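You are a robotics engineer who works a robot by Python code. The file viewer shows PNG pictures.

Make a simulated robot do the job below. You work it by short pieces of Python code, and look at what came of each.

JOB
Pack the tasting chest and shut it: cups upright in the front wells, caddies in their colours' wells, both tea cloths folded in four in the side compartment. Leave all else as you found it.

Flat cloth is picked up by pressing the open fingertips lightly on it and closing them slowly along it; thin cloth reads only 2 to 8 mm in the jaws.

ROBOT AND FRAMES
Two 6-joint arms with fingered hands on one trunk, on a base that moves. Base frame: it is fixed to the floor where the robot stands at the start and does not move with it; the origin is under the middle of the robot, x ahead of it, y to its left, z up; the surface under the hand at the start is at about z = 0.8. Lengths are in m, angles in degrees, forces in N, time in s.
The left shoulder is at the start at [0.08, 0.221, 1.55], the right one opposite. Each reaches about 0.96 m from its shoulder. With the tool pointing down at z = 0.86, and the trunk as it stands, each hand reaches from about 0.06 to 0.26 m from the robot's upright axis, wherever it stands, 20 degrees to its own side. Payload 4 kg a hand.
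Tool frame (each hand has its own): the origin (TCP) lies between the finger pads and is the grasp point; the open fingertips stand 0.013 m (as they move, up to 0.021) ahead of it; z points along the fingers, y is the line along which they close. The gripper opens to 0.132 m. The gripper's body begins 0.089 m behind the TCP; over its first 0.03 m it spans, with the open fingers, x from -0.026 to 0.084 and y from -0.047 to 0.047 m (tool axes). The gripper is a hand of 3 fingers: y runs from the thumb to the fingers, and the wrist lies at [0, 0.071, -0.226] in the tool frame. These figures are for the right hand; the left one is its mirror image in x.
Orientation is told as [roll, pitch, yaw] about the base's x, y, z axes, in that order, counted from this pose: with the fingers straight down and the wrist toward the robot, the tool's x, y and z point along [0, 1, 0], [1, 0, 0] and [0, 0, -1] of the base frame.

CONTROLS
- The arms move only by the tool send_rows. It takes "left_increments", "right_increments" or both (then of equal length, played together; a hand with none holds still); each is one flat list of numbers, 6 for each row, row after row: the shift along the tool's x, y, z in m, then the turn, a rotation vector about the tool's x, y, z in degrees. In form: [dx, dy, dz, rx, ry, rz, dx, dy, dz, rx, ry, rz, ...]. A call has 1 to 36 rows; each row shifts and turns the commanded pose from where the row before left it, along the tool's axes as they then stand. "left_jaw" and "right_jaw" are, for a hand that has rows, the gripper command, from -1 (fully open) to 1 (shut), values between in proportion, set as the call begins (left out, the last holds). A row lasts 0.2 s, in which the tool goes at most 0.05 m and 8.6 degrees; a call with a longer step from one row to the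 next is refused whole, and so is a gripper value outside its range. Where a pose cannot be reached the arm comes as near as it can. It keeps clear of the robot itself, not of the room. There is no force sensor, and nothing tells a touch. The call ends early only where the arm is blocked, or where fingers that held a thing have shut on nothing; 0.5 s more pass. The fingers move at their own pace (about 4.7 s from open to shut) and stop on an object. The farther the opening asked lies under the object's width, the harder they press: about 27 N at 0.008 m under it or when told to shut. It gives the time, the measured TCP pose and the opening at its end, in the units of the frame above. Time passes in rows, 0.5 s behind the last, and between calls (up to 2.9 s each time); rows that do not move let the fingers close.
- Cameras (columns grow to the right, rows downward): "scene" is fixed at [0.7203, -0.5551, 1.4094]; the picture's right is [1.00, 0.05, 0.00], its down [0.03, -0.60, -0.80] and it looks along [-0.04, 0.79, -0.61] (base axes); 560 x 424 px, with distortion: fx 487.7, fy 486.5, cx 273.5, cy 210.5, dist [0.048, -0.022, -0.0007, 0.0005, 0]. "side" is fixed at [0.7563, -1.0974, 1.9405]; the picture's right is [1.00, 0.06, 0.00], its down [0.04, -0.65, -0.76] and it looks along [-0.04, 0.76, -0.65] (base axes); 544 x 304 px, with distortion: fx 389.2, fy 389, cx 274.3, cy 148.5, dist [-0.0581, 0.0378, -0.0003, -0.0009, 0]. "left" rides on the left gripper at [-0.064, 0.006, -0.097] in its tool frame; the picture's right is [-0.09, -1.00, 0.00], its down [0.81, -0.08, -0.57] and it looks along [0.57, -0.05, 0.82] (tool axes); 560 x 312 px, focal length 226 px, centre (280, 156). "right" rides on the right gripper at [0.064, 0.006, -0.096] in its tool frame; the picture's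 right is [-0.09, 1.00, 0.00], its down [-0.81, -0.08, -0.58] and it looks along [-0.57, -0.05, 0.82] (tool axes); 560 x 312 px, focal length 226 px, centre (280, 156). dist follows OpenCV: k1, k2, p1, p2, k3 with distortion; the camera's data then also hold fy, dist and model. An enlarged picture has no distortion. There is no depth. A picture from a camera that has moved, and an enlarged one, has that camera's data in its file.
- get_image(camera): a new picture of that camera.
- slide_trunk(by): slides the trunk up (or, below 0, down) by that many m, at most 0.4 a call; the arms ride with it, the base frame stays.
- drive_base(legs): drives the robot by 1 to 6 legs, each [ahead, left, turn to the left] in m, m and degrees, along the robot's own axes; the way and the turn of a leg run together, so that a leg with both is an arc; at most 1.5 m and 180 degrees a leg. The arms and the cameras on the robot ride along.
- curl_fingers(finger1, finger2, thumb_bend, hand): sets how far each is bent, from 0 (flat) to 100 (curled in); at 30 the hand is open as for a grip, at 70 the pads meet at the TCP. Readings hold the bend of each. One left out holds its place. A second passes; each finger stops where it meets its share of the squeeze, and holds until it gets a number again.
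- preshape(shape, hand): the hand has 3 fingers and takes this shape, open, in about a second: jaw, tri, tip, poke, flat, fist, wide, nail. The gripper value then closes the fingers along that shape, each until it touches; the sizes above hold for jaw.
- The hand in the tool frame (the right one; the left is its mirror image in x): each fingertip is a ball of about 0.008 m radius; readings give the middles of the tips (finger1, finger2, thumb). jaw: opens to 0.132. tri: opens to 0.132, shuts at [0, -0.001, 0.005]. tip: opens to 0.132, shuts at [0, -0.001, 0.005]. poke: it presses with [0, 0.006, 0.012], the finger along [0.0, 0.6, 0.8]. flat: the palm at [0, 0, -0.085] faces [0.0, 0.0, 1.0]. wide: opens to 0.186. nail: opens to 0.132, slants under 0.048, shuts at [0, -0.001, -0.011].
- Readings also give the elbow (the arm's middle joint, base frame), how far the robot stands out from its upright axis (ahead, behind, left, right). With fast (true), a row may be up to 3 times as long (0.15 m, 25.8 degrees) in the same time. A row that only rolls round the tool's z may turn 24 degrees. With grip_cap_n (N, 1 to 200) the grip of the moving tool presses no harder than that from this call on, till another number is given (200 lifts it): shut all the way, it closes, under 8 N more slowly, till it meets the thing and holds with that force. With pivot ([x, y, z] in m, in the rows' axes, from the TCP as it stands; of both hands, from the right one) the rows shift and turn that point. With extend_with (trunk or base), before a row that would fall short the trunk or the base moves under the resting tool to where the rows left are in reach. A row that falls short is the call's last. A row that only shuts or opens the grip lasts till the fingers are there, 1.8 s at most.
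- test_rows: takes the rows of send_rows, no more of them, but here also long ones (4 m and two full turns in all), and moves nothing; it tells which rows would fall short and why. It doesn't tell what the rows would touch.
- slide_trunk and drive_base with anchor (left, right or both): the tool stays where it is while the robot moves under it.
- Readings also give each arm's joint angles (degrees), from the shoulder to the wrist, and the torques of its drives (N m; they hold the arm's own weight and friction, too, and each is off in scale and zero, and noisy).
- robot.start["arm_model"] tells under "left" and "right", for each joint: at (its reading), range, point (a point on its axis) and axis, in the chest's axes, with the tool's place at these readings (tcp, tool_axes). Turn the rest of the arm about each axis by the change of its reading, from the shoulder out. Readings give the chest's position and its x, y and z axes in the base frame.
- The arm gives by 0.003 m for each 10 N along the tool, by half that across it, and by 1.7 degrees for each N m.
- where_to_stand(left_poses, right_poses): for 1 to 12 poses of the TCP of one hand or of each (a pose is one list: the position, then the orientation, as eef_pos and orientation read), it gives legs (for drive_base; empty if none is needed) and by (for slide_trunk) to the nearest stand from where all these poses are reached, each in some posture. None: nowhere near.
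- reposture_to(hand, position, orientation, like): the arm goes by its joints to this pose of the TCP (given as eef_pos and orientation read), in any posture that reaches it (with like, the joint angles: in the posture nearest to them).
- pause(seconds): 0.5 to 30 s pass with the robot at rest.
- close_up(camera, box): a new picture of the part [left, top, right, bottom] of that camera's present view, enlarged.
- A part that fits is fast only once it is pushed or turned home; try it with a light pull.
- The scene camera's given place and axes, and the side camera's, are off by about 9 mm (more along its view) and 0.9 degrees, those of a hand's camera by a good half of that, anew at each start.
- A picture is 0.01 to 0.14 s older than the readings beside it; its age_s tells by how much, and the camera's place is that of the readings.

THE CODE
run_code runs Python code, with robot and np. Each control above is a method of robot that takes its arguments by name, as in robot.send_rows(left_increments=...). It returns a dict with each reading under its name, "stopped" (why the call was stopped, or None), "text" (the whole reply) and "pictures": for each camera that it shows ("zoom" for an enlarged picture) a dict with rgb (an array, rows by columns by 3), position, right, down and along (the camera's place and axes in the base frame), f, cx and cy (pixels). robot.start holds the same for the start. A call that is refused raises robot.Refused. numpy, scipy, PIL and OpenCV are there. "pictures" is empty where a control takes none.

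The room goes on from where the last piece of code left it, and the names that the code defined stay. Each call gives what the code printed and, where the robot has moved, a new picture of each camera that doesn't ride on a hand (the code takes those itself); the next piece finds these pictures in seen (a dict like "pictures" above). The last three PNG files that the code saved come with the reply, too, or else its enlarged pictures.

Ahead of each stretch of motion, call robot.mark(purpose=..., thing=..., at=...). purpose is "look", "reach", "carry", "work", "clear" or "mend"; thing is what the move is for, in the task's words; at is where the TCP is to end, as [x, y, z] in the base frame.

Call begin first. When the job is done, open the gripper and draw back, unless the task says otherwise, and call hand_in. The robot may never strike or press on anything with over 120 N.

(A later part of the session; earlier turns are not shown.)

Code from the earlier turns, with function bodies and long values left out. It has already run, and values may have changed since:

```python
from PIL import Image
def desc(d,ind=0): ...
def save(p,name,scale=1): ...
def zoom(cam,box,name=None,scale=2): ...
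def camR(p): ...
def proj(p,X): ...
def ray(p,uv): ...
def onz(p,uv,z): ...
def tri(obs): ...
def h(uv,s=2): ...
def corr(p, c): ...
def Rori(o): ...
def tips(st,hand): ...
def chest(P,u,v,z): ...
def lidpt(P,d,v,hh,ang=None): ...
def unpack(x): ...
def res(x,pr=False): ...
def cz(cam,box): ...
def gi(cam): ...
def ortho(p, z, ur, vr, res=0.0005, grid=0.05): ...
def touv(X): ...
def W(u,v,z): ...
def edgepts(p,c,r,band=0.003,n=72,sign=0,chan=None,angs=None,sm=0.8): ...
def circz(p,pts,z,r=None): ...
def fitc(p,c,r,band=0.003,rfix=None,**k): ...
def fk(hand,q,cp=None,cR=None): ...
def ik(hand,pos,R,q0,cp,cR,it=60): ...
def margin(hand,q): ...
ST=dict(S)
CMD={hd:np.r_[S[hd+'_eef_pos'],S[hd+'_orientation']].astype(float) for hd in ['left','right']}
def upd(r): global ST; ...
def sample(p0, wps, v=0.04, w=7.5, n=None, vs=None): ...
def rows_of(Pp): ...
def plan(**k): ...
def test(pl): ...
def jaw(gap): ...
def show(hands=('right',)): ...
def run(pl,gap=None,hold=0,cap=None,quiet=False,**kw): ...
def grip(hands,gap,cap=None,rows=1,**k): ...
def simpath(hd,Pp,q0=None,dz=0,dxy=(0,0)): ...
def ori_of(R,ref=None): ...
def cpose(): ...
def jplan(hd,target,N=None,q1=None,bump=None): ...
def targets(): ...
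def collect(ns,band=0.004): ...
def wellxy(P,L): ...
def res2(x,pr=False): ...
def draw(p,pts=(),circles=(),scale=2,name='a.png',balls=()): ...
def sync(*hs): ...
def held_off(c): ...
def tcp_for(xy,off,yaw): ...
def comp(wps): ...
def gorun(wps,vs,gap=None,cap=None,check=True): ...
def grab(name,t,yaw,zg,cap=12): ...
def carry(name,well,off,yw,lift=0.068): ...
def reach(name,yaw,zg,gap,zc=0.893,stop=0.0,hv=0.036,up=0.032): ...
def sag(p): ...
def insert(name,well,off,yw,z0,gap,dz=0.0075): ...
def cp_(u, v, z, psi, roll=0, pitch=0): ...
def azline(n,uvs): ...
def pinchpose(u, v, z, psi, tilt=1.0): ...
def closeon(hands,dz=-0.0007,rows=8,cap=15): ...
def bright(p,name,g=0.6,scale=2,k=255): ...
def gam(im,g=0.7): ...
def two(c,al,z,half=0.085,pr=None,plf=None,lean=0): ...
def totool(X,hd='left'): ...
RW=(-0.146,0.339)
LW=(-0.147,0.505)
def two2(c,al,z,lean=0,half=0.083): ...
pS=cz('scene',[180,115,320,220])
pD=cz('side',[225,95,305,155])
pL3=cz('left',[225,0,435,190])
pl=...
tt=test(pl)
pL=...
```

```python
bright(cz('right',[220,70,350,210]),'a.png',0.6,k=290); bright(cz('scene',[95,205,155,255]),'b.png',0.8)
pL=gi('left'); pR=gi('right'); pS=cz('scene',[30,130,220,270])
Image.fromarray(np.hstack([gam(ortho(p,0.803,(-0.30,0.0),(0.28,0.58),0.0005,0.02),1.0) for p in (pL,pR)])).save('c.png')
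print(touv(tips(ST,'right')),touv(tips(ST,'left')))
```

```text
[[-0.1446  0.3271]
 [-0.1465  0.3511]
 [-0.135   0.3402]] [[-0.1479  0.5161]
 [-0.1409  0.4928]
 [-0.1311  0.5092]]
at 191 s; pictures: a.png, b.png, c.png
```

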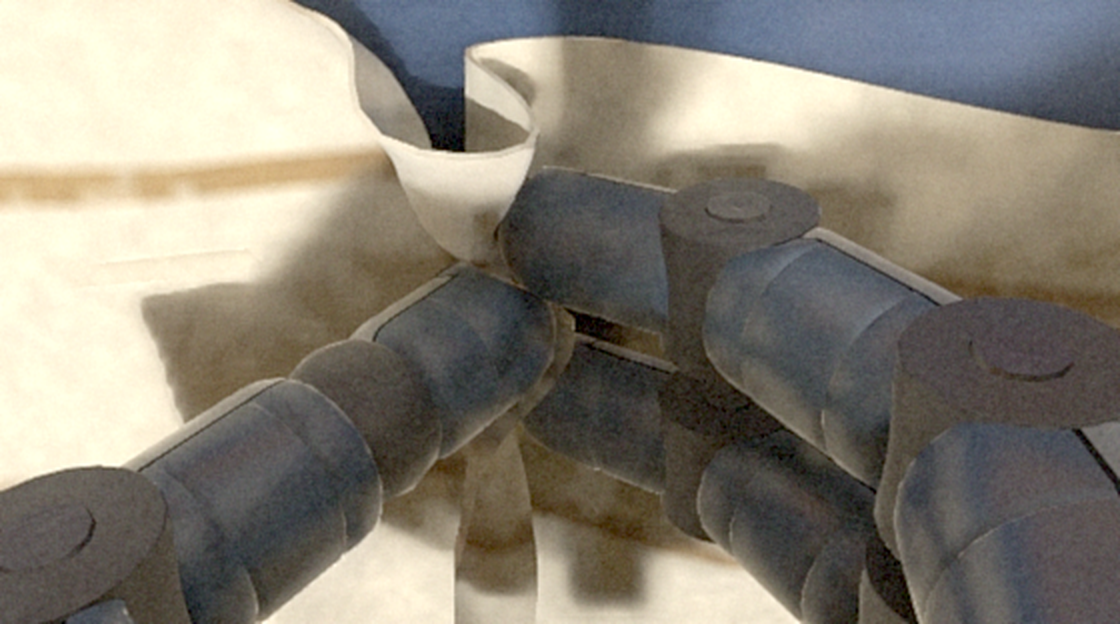

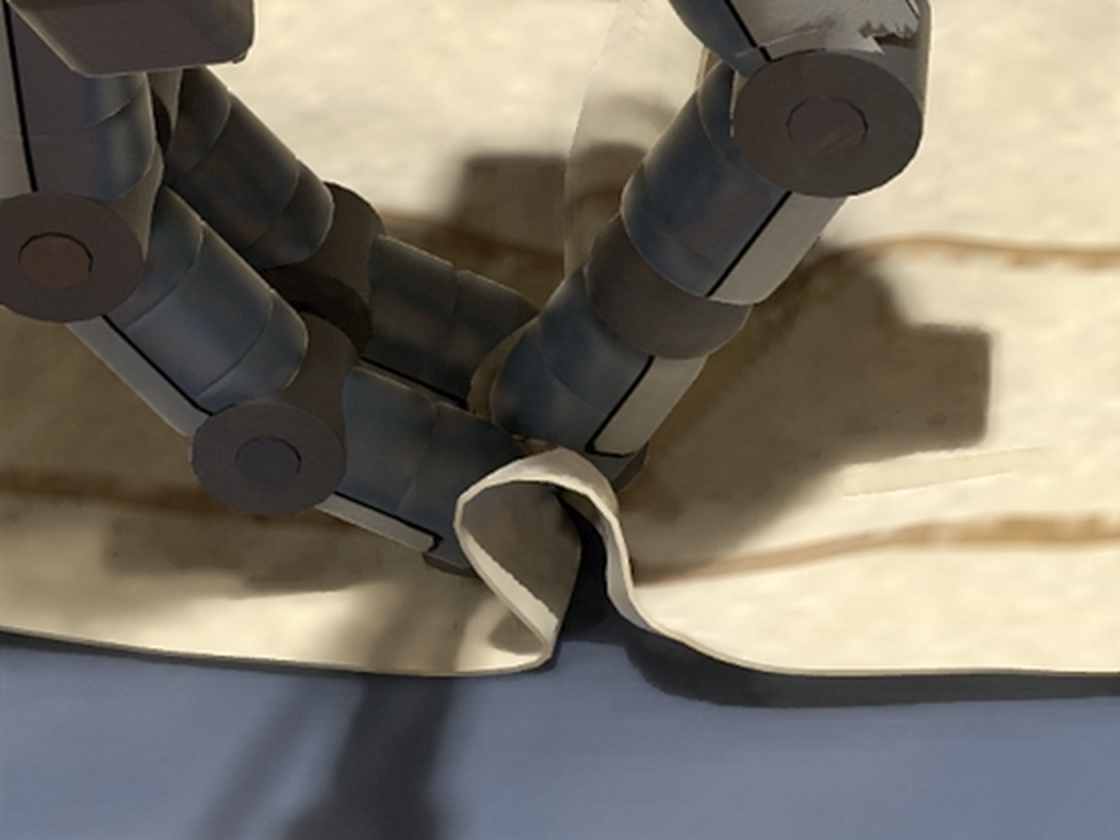

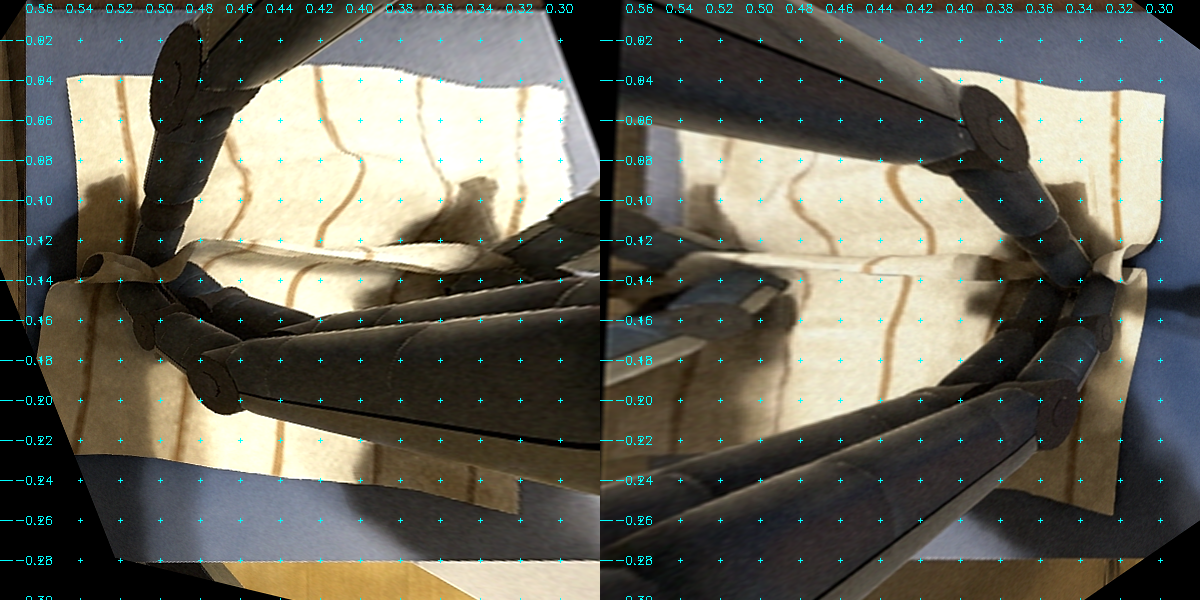

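```python
robot.mark(purpose='mend',thing='white tea cloth',at=pinchpose(*RW,0.812,184)[:3].tolist())
a=CMD['right'].copy(); up=pinchpose(RW[0],RW[1],0.8195,184,0); hv=pinchpose(RW[0]-0.011,RW[1]-0.001,0.8205,184,-2.0); dn=pinchpose(RW[0]-0.011,RW[1]-0.001,0.8125,184,-2.0)
run({'right':np.vstack([[a],np.linspace(up,hv,6)])},gap=0.030)
bright(cz('right',[200,60,380,210]),'a.png',0.7,k=270)
run(plan(right=[dn],v=0.006)); print(tips(ST,'right')[:,2],touv(tips(ST,'right')))
md=pinchpose(RW[0]-0.005,RW[1]-0.0005,0.8122,184,-2.0)
run({'right':np.linspace(dn,md,4)},gap=0.014,cap=22); print(ST['right_fingertips'],ST['right_bend'])
bright(cz('right',[200,60,380,210]),'b.png',0.7,k=270); bright(cz('scene',[85,200,160,260]),'c.png',0.8)
```

```text
right t 193.2 [0.3939, 0.133, 0.8207] [0.0, 1.8, -168.1] err mm [ 0.2 -0.1  0.2] [-0.   0.2  0. ] gap 0.0313 q [-55.0, 5.9, 0.0, 77.7, -33.6, -55.4, -124.5] chest z 1.4894 stopped None
right t 193.9 [0.3935, 0.1322, 0.815] [0.1, 1.8, -168.1] err mm [-0.2 -0.9  2.5] [-0.1  0.2  0. ] gap 0.0319 q [-54.9, 6.1, 0.0, 76.4, -34.0, -54.6, -123.9] chest z 1.4895 stopped None
[0.8094 0.809  0.8118] [[-0.1798  0.323 ]
 [-0.1813  0.3483]
 [-0.1334  0.3395]]
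right t 195.3 [0.3997, 0.1337, 0.8126] [0.0, 1.7, -168.1] err mm [ 0.1 -0.7  0.4] [-0.1  0.3  0. ] gap 0.0149 q [-54.3, 6.9, 0.0, 75.1, -33.9, -53.7, -124.1] chest z 1.4893 stopped None
[[0.0122, 0.0119, 0.0018], [-0.0121, 0.011, 0.0028], [-0.0001, -0.0052, -0.0004]] [70.0, 69.0, 68.0]
at 196 s; pictures: scene, side, a.png, b.png, c.png
```

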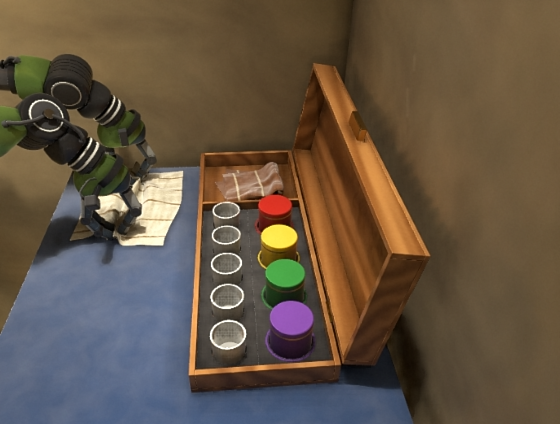

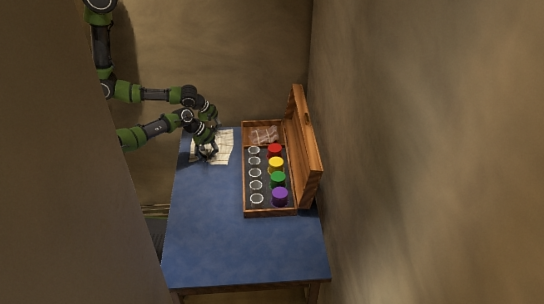

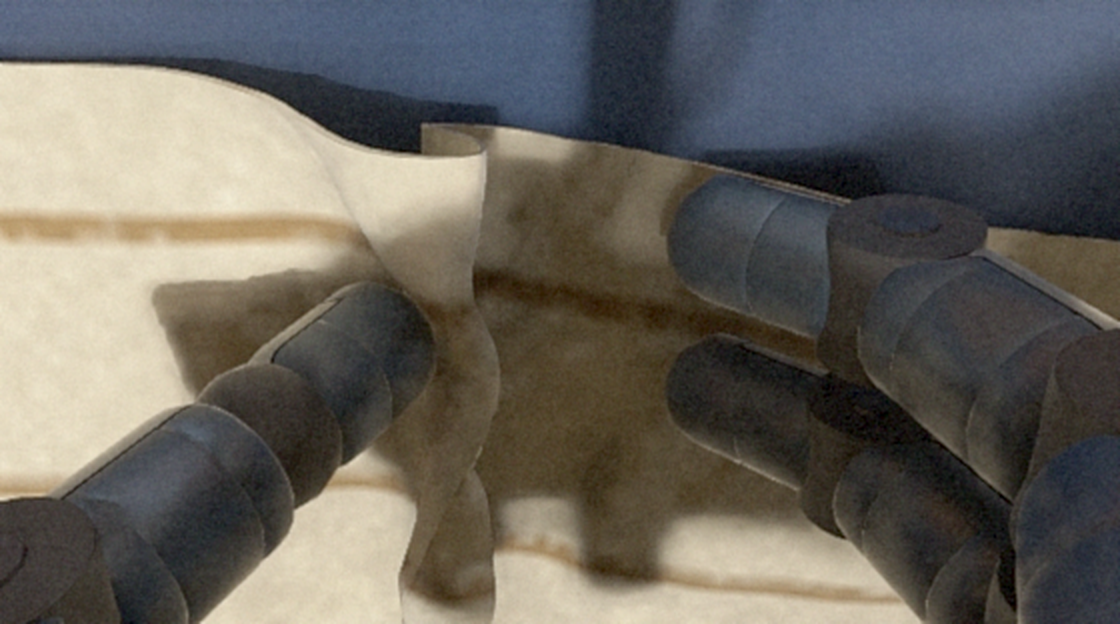

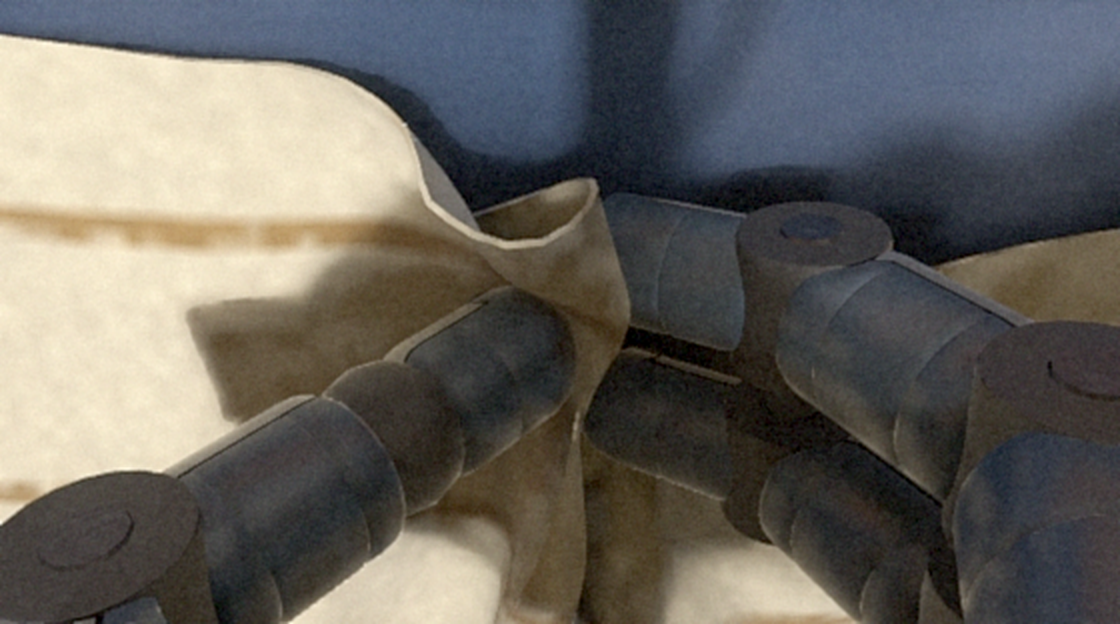

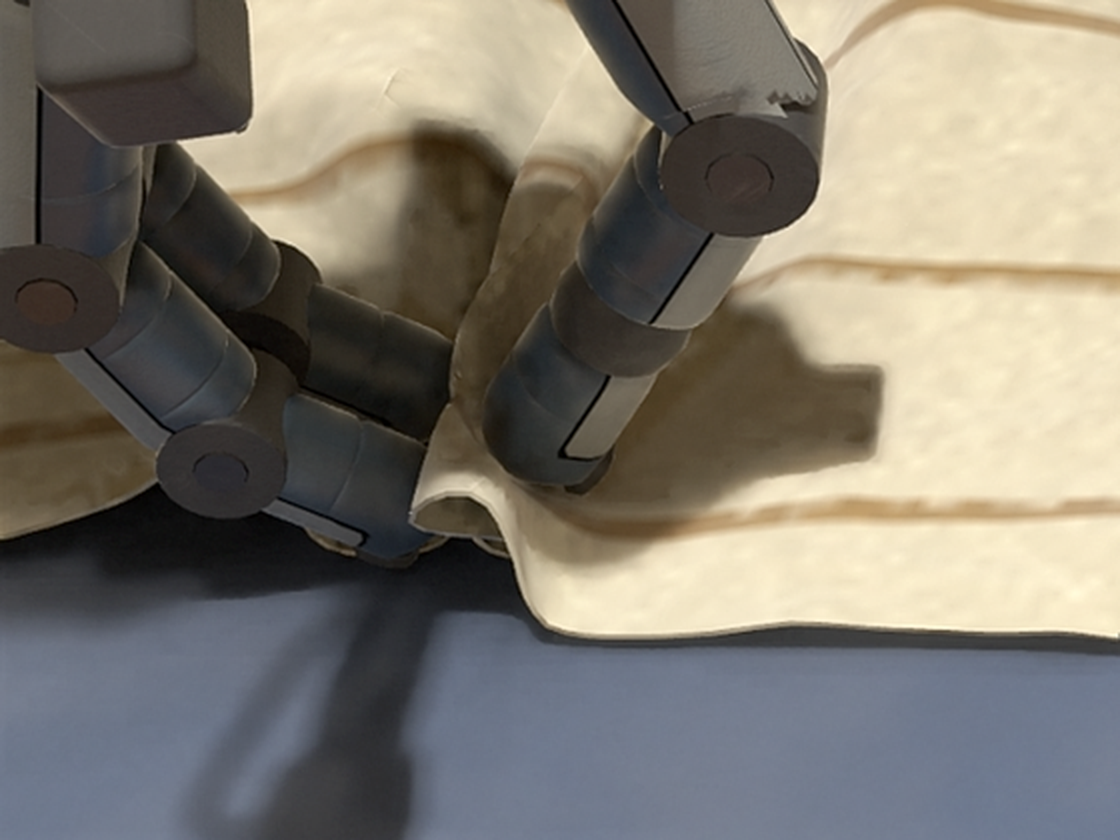

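```python
pL=gi('left'); pR=gi('right'); pS=cz('scene',[30,130,220,270]); draw(pS,name='a.png'); draw(pL,name='b.png')
Image.fromarray(np.hstack([gam(ortho(p,0.803,(-0.30,0.0),(0.28,0.58),0.0005,0.02),1.0) for p in (pL,pR)])).save('c.png')
print(touv(tips(ST,'right')))
```

```text
[[-0.162   0.3248]
 [-0.1627  0.3491]
 [-0.1458  0.3383]]
at 196 s; pictures: a.png, b.png, c.png
```

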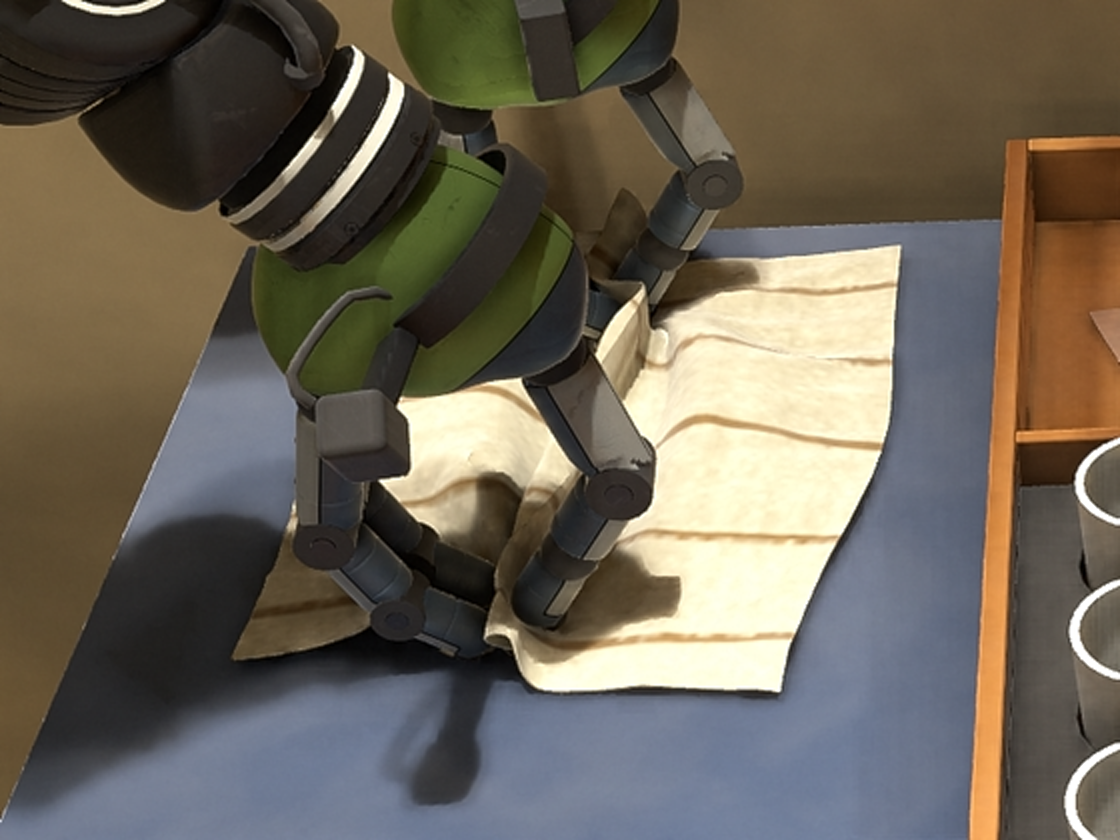

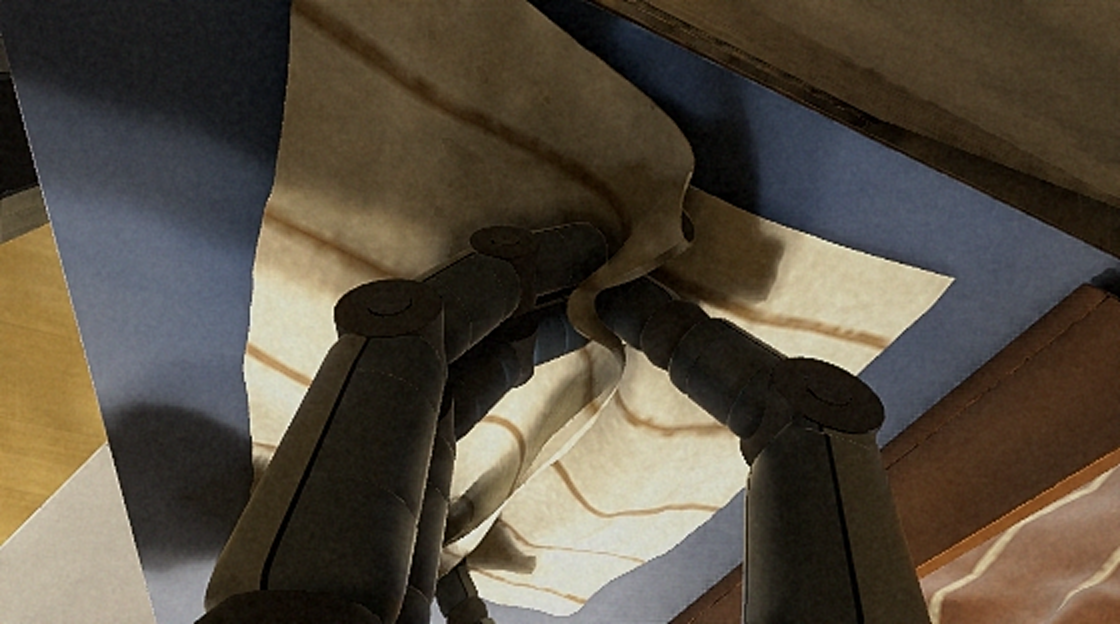

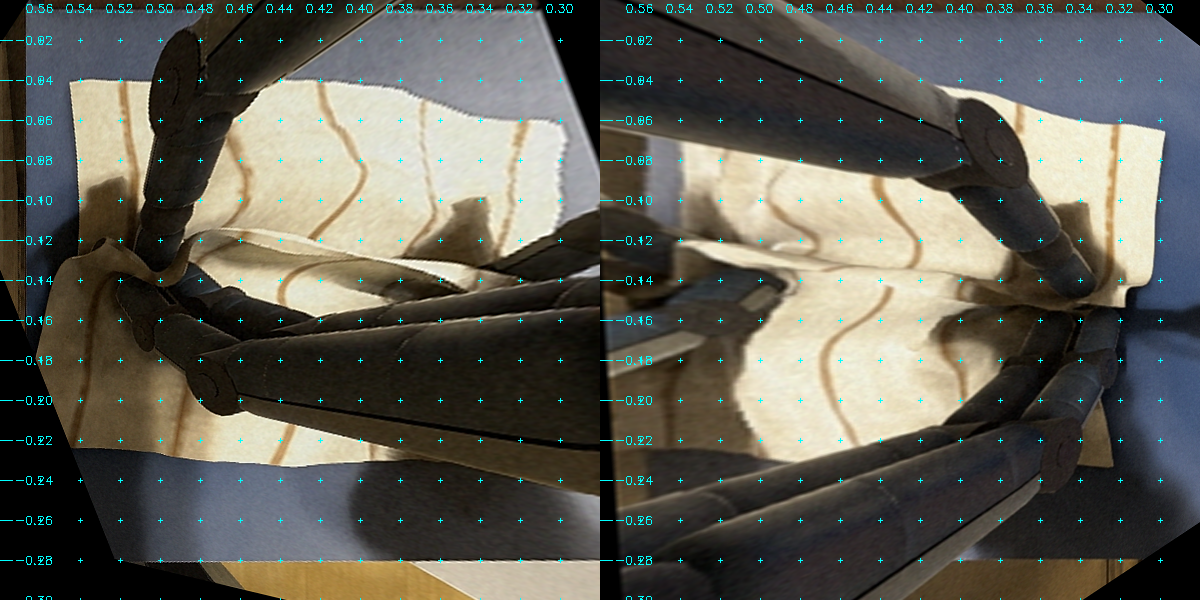

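```python
a=CMD['right'].copy(); up=a.copy(); up[2]=0.824
sp=(-0.139,0.340); hv=pinchpose(*sp,0.826,181,0.0); dn=pinchpose(*sp,0.812,181,0.0)
run({'right':np.vstack([[a],np.linspace(up,hv,5)])},gap=0.042)
run(plan(right=[dn],v=0.007)); print(touv(tips(ST,'right')))
run({'right':np.array([dn]*13)},gap=0.116)
pL=gi('left'); pR=gi('right'); pS=cz('scene',[30,130,220,270]); draw(pS,name='a.png'); draw(pR,name='b.png')
Image.fromarray(np.hstack([gam(ortho(p,0.803,(-0.30,0.0),(0.28,0.58),0.0005,0.02),1.0) for p in (pL,pR)])).save('c.png')
```

```text
right t 197.7 [0.4112, 0.1371, 0.8263] [-0.1, 0.0, -171.2] err mm [-0.1 -0.4  0.3] [ 0.1  0.  -0.1] gap 0.0418 q [-53.0, 9.1, 0.0, 75.0, -32.1, -57.5, -124.6] chest z 1.4894 stopped None
right t 198.6 [0.4109, 0.1366, 0.8146] [0.0, -0.1, -171.2] err mm [-0.4 -0.9  2.6] [-0.   0.1 -0.1] gap 0.0425 q [-53.0, 9.6, 0.0, 72.3, -32.8, -55.7, -123.3] chest z 1.4895 stopped None
[[-0.1686  0.3272]
 [-0.1692  0.3511]
 [-0.1098  0.3393]]
right t 202.2 [0.4112, 0.137, 0.8133] [-0.1, -0.1, -171.2] err mm [-0.1 -0.5  1.3] [ 0.1  0.1 -0.1] gap 0.1153 q [-53.0, 9.7, 0.0, 72.1, -32.8, -55.4, -123.2] chest z 1.4894 stopped None
at 202 s; pictures: scene, side, a.png, b.png, c.png
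```

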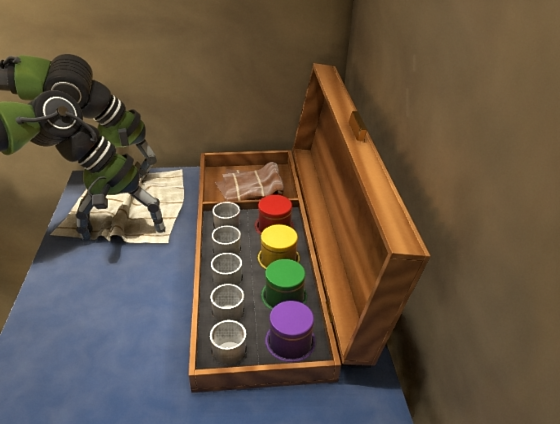

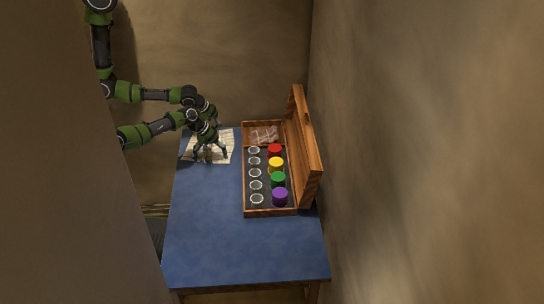

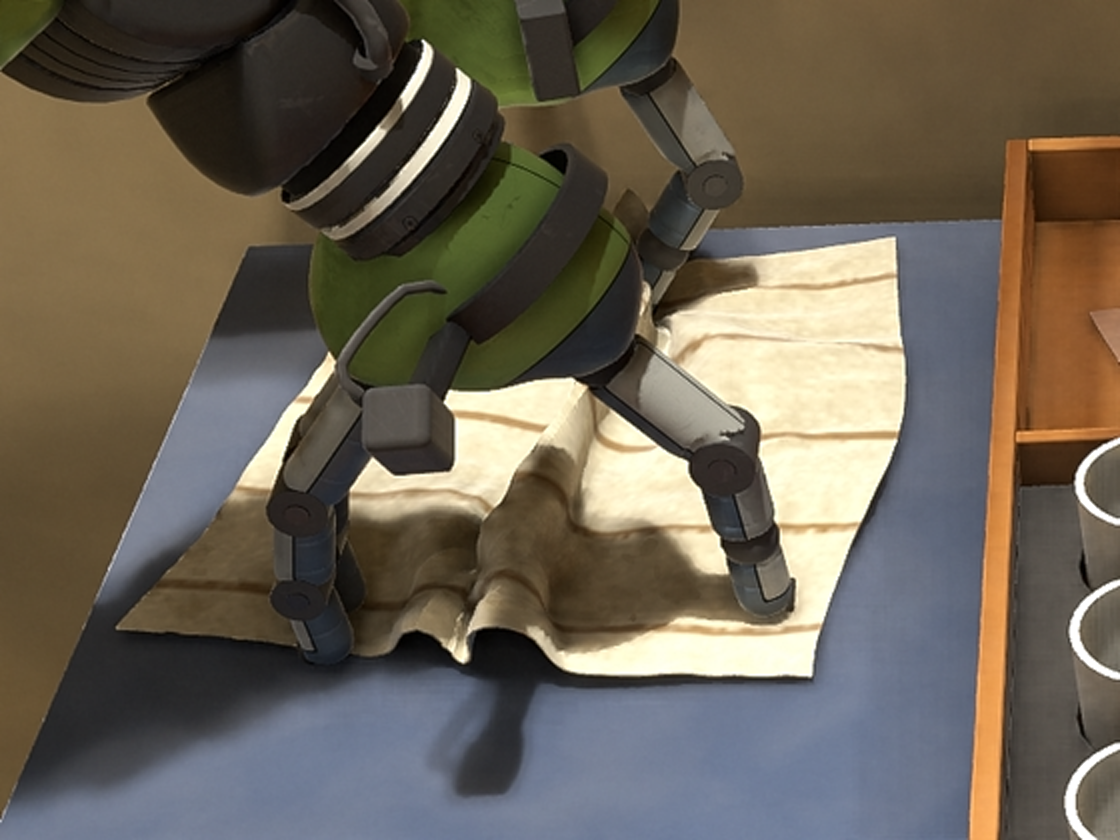

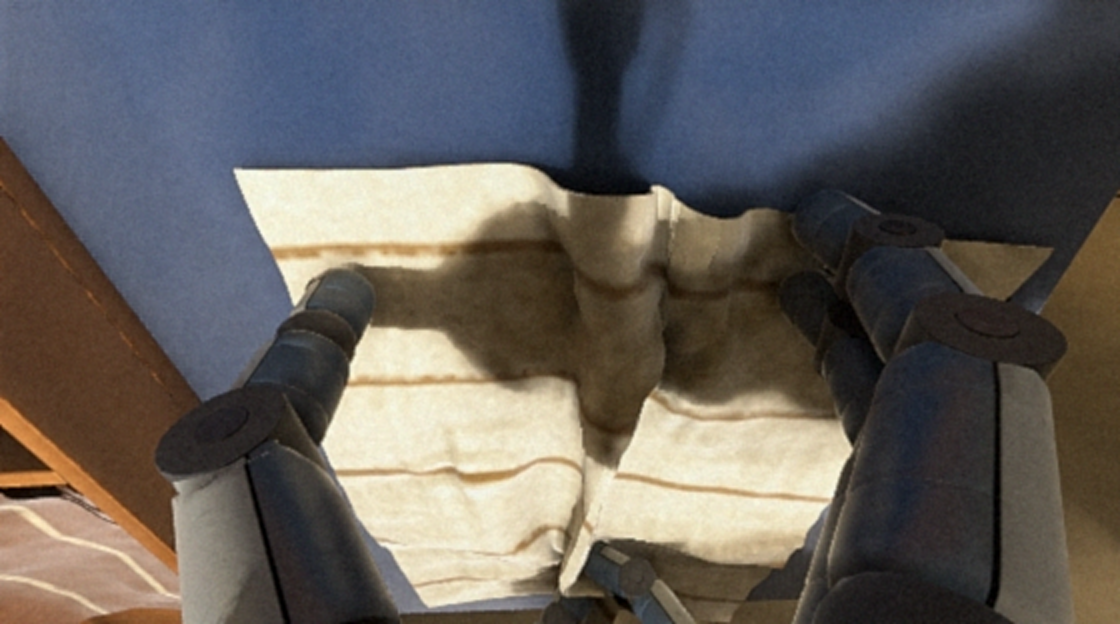

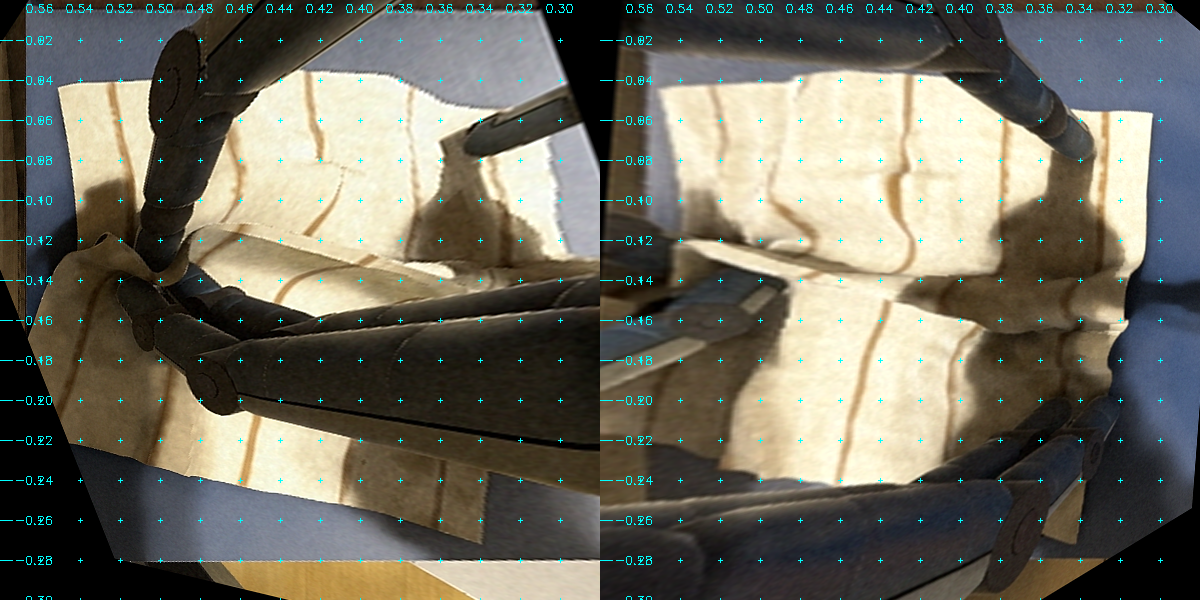

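```python
a=CMD['right'].copy(); up=a.copy(); up[2]=0.829
sp=(-0.162,0.338); hv=pinchpose(*sp,0.833,172,0.2); dn=pinchpose(*sp,0.8104,172,0.2)
P1=np.vstack([[a],np.linspace(up,hv,11)])
tt=test({'right':np.vstack([P1,[dn]])}); print(tt)
if tt.startswith('every'):
    run({'right':np.array([a,up])},quiet=True)
    run({'right':P1[1:]},gap=0.052)
    run(plan(right=[dn],v=0.008)); print(touv(tips(ST,'right')),tips(ST,'right')[:,2])
    o1=gam(ortho(gi('right'),0.803,(-0.30,0.0),(0.28,0.58),0.0005,0.02),1.0)
    grip(['right'],0.03,cap=22,rows=3); print(ST['right_fingertips'],ST['right_bend'])
    pR=gi('right'); pS=cz('scene',[30,150,200,270]); draw(pS,name='a.png'); draw(pR,name='b.png')
    Image.fromarray(np.hstack([o1,gam(ortho(pR,0.803,(-0.30,0.0),(0.28,0.58),0.0005,0.02),1.0)])).save('c.png')
```

```text
every row is in reach
right fingertips at the last pose, as now bent (base frame): [[0.324, 0.12, 0.805], [0.323, 0.144, 0.806], [0.456, 0.131, 0.806]]
right t 205.4 [0.3886, 0.1318, 0.8329] [0.0, -0.3, 179.8] err mm [-0.2 -0.6 -0.1] [ 0.   0.1 -0.1] gap 0.0512 q [-55.9, 7.5, 0.0, 78.2, -35.7, -65.6, -114.6] chest z 1.4894 stopped None
right t 206.9 [0.3889, 0.1313, 0.8143] [0.0, -0.4, 179.8] err mm [ 0.1 -1.1  3.9] [ 0.   0.2 -0.1] gap 0.0524 q [-55.8, 8.3, 0.0, 73.9, -36.5, -62.8, -112.6] chest z 1.4895 stopped None
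[[-0.1983  0.3302]
 [-0.1945  0.3531]
 [-0.129   0.3317]] [0.8092 0.8103 0.8098]
right t 208.4 [0.3887, 0.132, 0.8121] [0.0, -0.3, 179.7] err mm [-0.1 -0.4  1.7] [ 0.   0.1 -0.2] gap 0.0167 q [-55.9, 8.4, 0.0, 73.6, -36.8, -62.6, -112.0] chest z 1.4895 stopped None
[[0.0121, 0.012, 0.003], [-0.012, 0.0113, 0.003], [0.001, -0.0106, 0.0014]] [69.0, 69.0, 66.0]
at 209 s; pictures: scene, side, a.png, b.png, c.png
```

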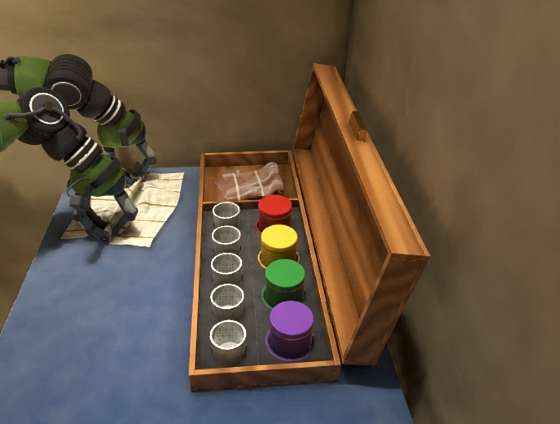

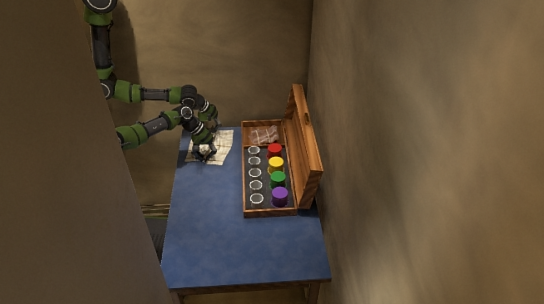

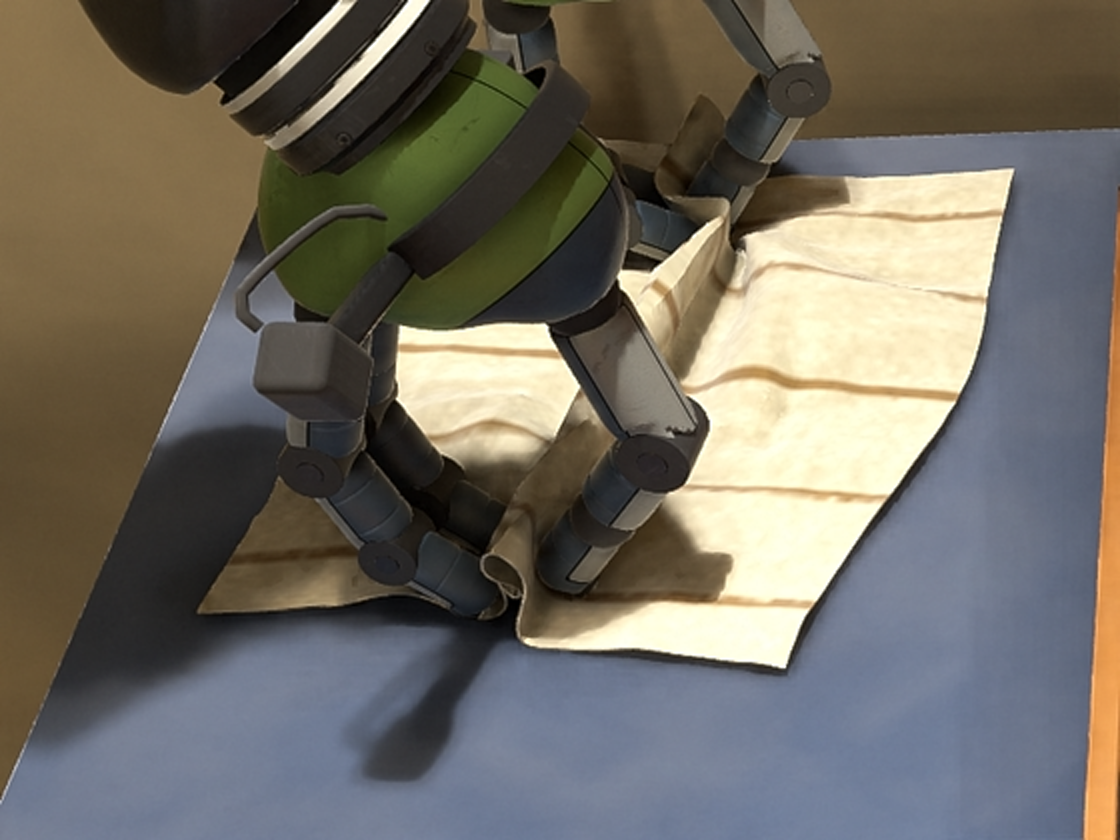

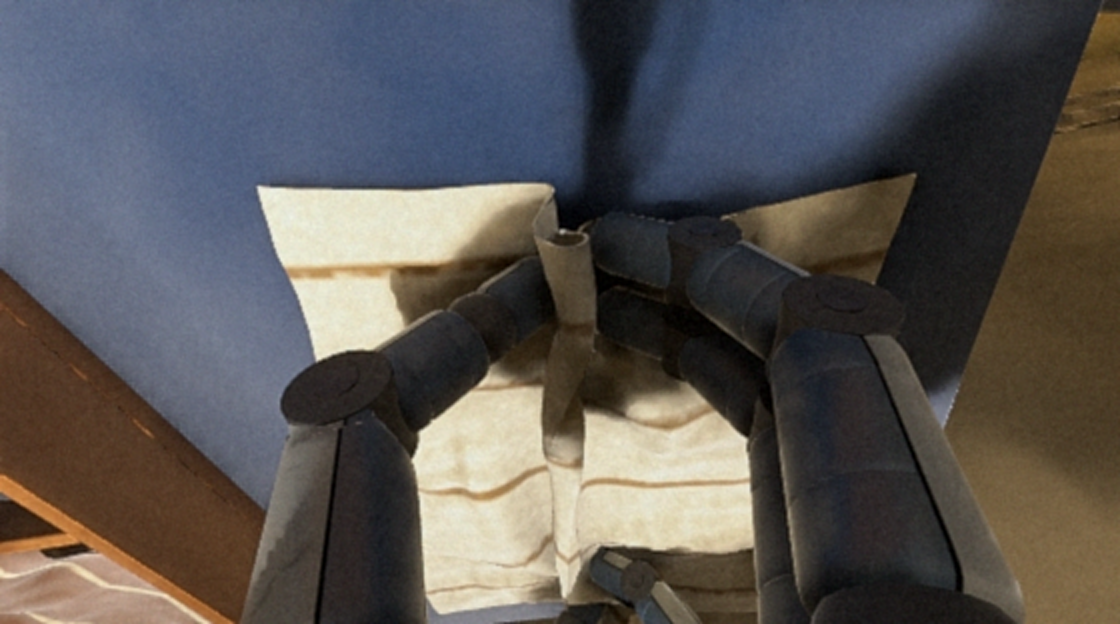

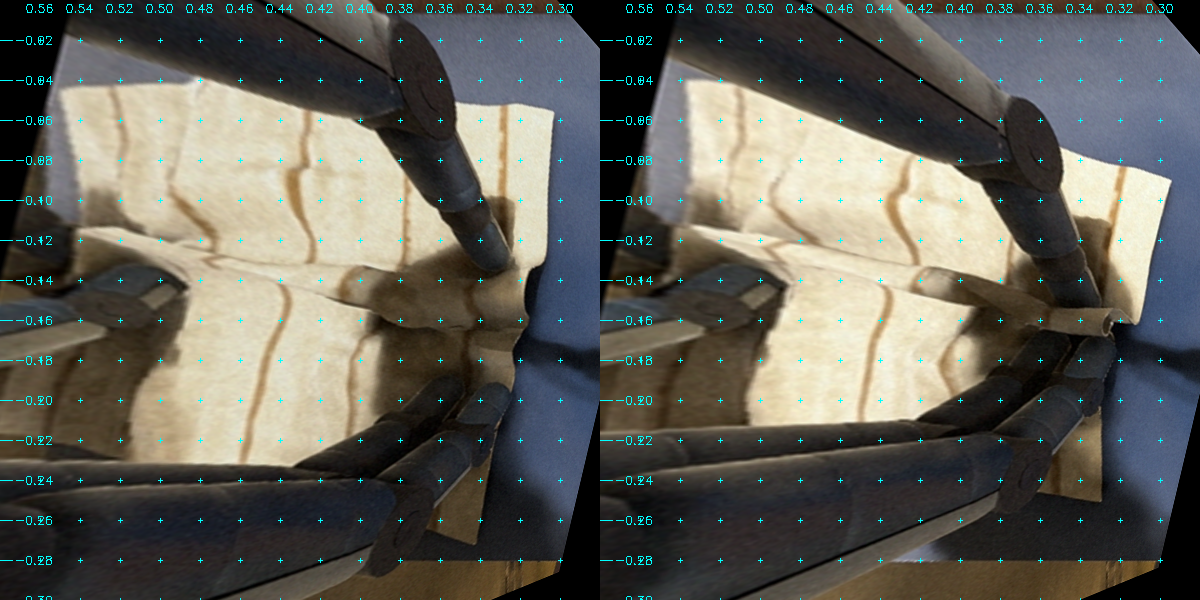

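```python
robot.mark(purpose='work',thing='white tea cloth',at=cp_(-0.16,0.338,0.93,175)[:3].tolist())
grip(['right'],0.0,cap=22,rows=2); print(ST['right_fingertips'],ST['right_bend'])
bright(cz('scene',[80,205,140,255]),'c.png',0.8)
pl=plan(right=[cp_(-0.162,0.336,0.868,173)],left=[cp_(-0.146,0.503,0.868,-165)],v=0.014); tt=test(pl); print(tt)
if tt.startswith('every'):
    run(pl); print(ST['right_fingertips'],ST['left_fingertips'],ST['right_bend'],ST['left_bend'])
    draw(gi('right'),name='a.png'); draw(cz('scene',[20,120,200,270]),name='b.png')
```

```text
right t 209.4 [0.3878, 0.1318, 0.8115] [0.0, -0.4, 179.8] err mm [-1.  -0.6  1.1] [ 0.   0.2 -0.1] gap 0.0115 q [-56.0, 8.3, 0.0, 73.5, -36.7, -62.6, -112.0] chest z 1.4893 stopped None
[[0.0115, 0.0072, 0.0017], [-0.0122, 0.0078, 0.0015], [-0.0008, -0.0051, -0.0002]] [71.0, 71.0, 69.0]
every row is in reach
left fingertips at the last pose, as now bent (base frame): [[0.379, 0.309, 0.865], [0.389, 0.287, 0.865], [0.395, 0.303, 0.867]]
right fingertips at the last pose, as now bent (base frame): [[0.381, 0.118, 0.866], [0.38, 0.142, 0.866], [0.394, 0.13, 0.868]]
left t 211.1 [0.3819, 0.2979, 0.868] [-0.1, -0.1, -157.1] err mm [-0.2 -0.1  0. ] [0.1 0.1 0. ] gap 0.0062 q [11.6, -21.4, 0.0, 112.4, -9.3, -52.0, -165.6] chest z 1.4894 stopped None
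right t 211.1 [0.3886, 0.1294, 0.8676] [0.2, -0.1, -179.4] err mm [-0.5 -1.  -0.4] [-0.2  0.1 -0.3] gap 0.0081 q [-55.8, 6.3, 0.0, 85.5, -34.2, -70.1, -119.2] chest z 1.4894 stopped None
[[0.0121, 0.0082, 0.0032], [-0.0119, 0.0062, 0.003], [-0.0008, -0.0051, -0.0002]] [[-0.0121, -0.0023, 0.0024], [0.0118, -0.003, 0.0024], [0.0006, -0.0139, 0.0014]] [71.0, 71.0, 79.0] [74.0, 74.0, 64.0]
at 211 s; pictures: scene, side, c.png, a.png, b.png
```

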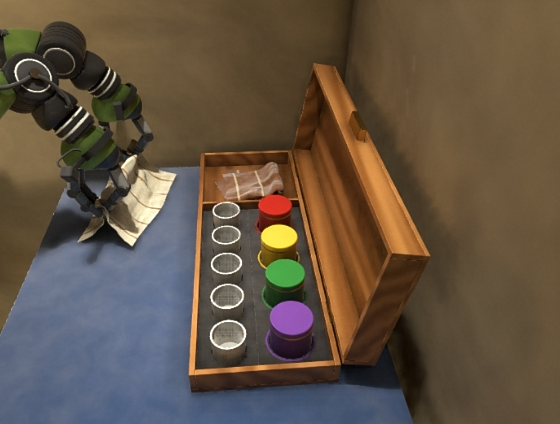

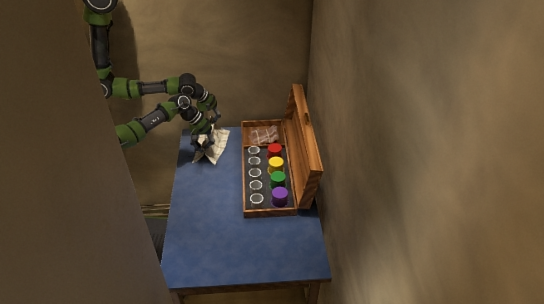

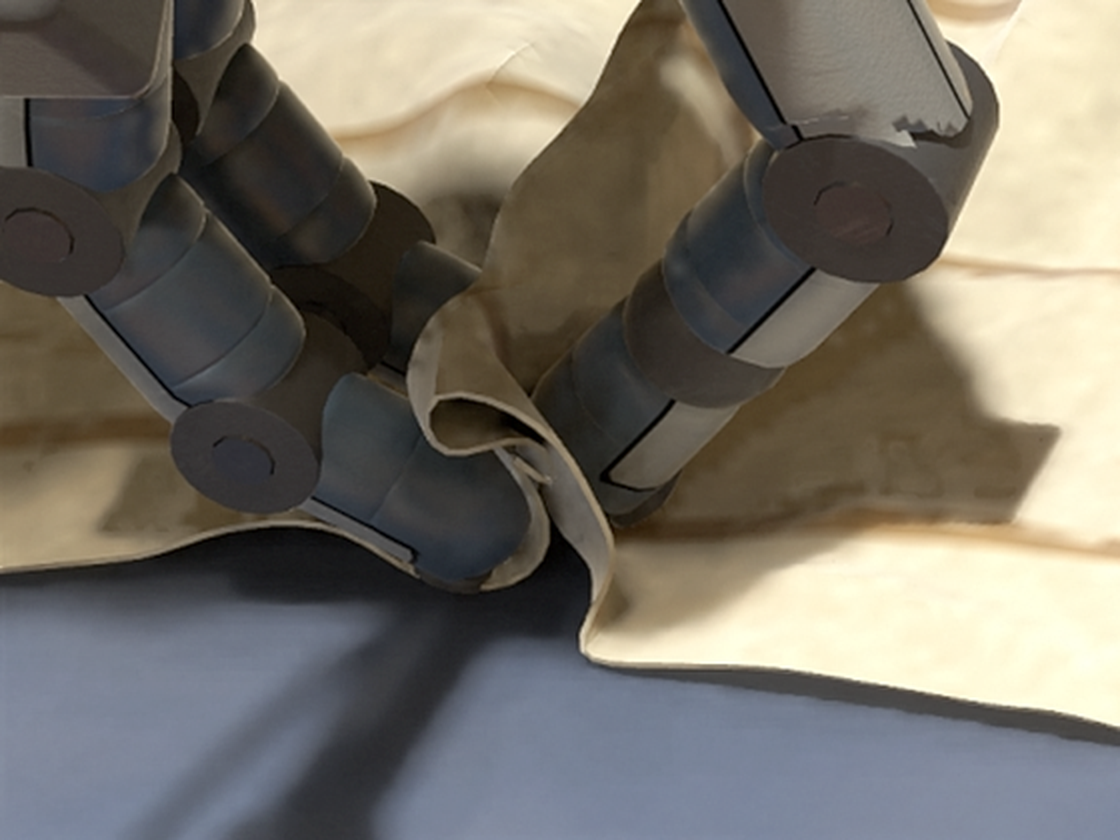

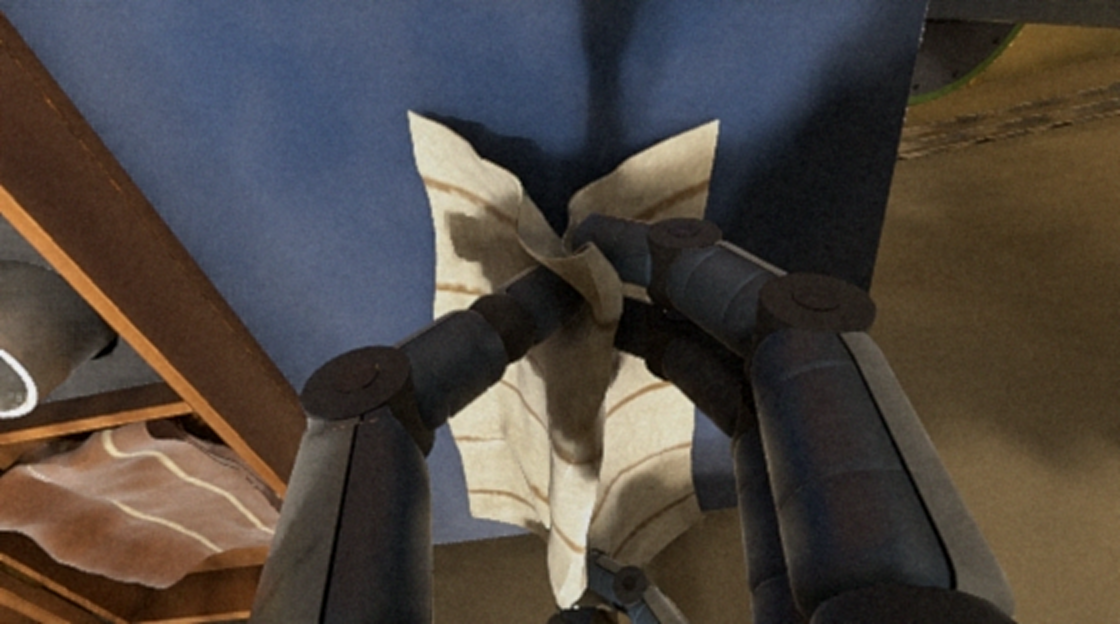

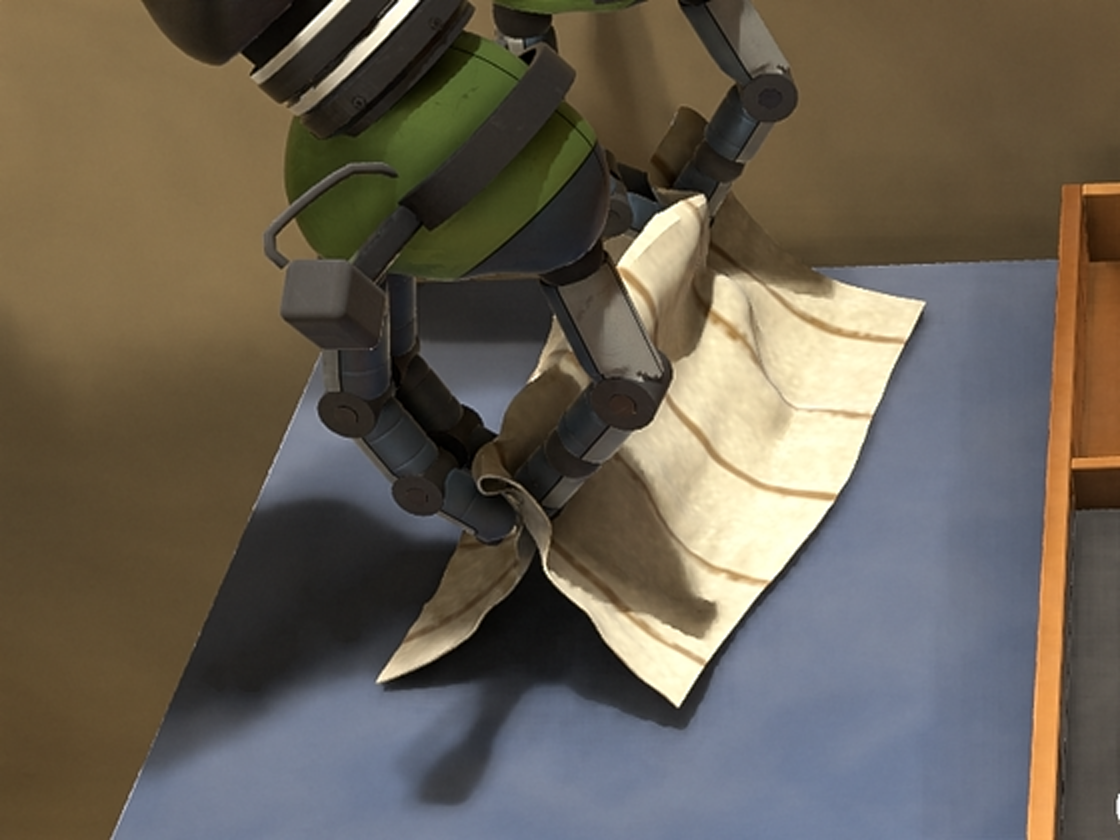

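```python
al=12; dd=np.array([np.cos(np.radians(al)),-np.sin(np.radians(al))]); ee=np.array([np.sin(np.radians(al)),np.cos(np.radians(al))]); cc=np.array([-0.168,0.325])
def two3(c,a,z,lean=0): return two(c,a,z,half=0.084,pr=179.5-a,plf=-159.5-a,lean=lean)
w=[two3((-0.156,0.415),5.5,0.908),two3((-0.185,0.385),8,0.93),two3(cc-0.068*dd,al,0.922)]
pl=plan(right=[x[0] for x in w],left=[x[1] for x in w],vs=[0.016,0.016,0.016])
print(np.linalg.norm(pl['right'][:,:3]-pl['left'][:,:3],axis=1))
for hd in pl: sm=simpath(hd,pl[hd]); print(hd,sm[:,-2].round(0),sm[:,-1].max())
tt=test(pl); print(tt)
if tt.startswith('every'):
    run(pl)
    pR=gi('right'); pL=gi('left'); pD=cz('side',[150,110,250,200]); draw(pR,name='a.png'); draw(pL,name='b.png'); pS=cz('scene',[0,150,170,310]); draw(pS,name='c.png')
```

```text
[0.1678 0.1678 0.1682 0.1686 0.1699 0.1703 0.1698 0.1694 0.1691 0.1688 0.1683 0.168 ]
left [ 6.  6.  6.  6.  7.  8. 10. 12. 15. 18. 20. 20.] 0.1850212251538561
right [46. 44. 42. 40. 39. 36. 35. 34. 33. 33. 32. 32.] 0.18323468803199638
every row is in reach
left fingertips at the last pose, as now bent (base frame): [[0.321, 0.218, 0.919], [0.329, 0.196, 0.919], [0.336, 0.21, 0.921]]
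right fingertips at the last pose, as now bent (base frame): [[0.302, 0.028, 0.919], [0.304, 0.052, 0.919], [0.315, 0.039, 0.922]]
left t 214.1 [0.3227, 0.2068, 0.9219] [-0.4, 0.0, -163.8] err mm [-0.2 -0.6 -0.1] [ 0.4  0.1 -0.2] gap 0.0059 q [-11.5, -31.9, 0.0, 127.7, -20.4, -60.8, -148.1] chest z 1.4894 stopped None
right t 214.1 [0.31, 0.0391, 0.9229] [0.0, 0.0, 175.1] err mm [-0.7 -0.7  0.9] [ 0.   0.  -0.3] gap 0.0077 q [-59.1, -10.8, 0.0, 113.0, -35.6, -83.3, -117.8] chest z 1.4894 stopped None
at 216 s; pictures: scene, side, a.png, b.png, c.png
```

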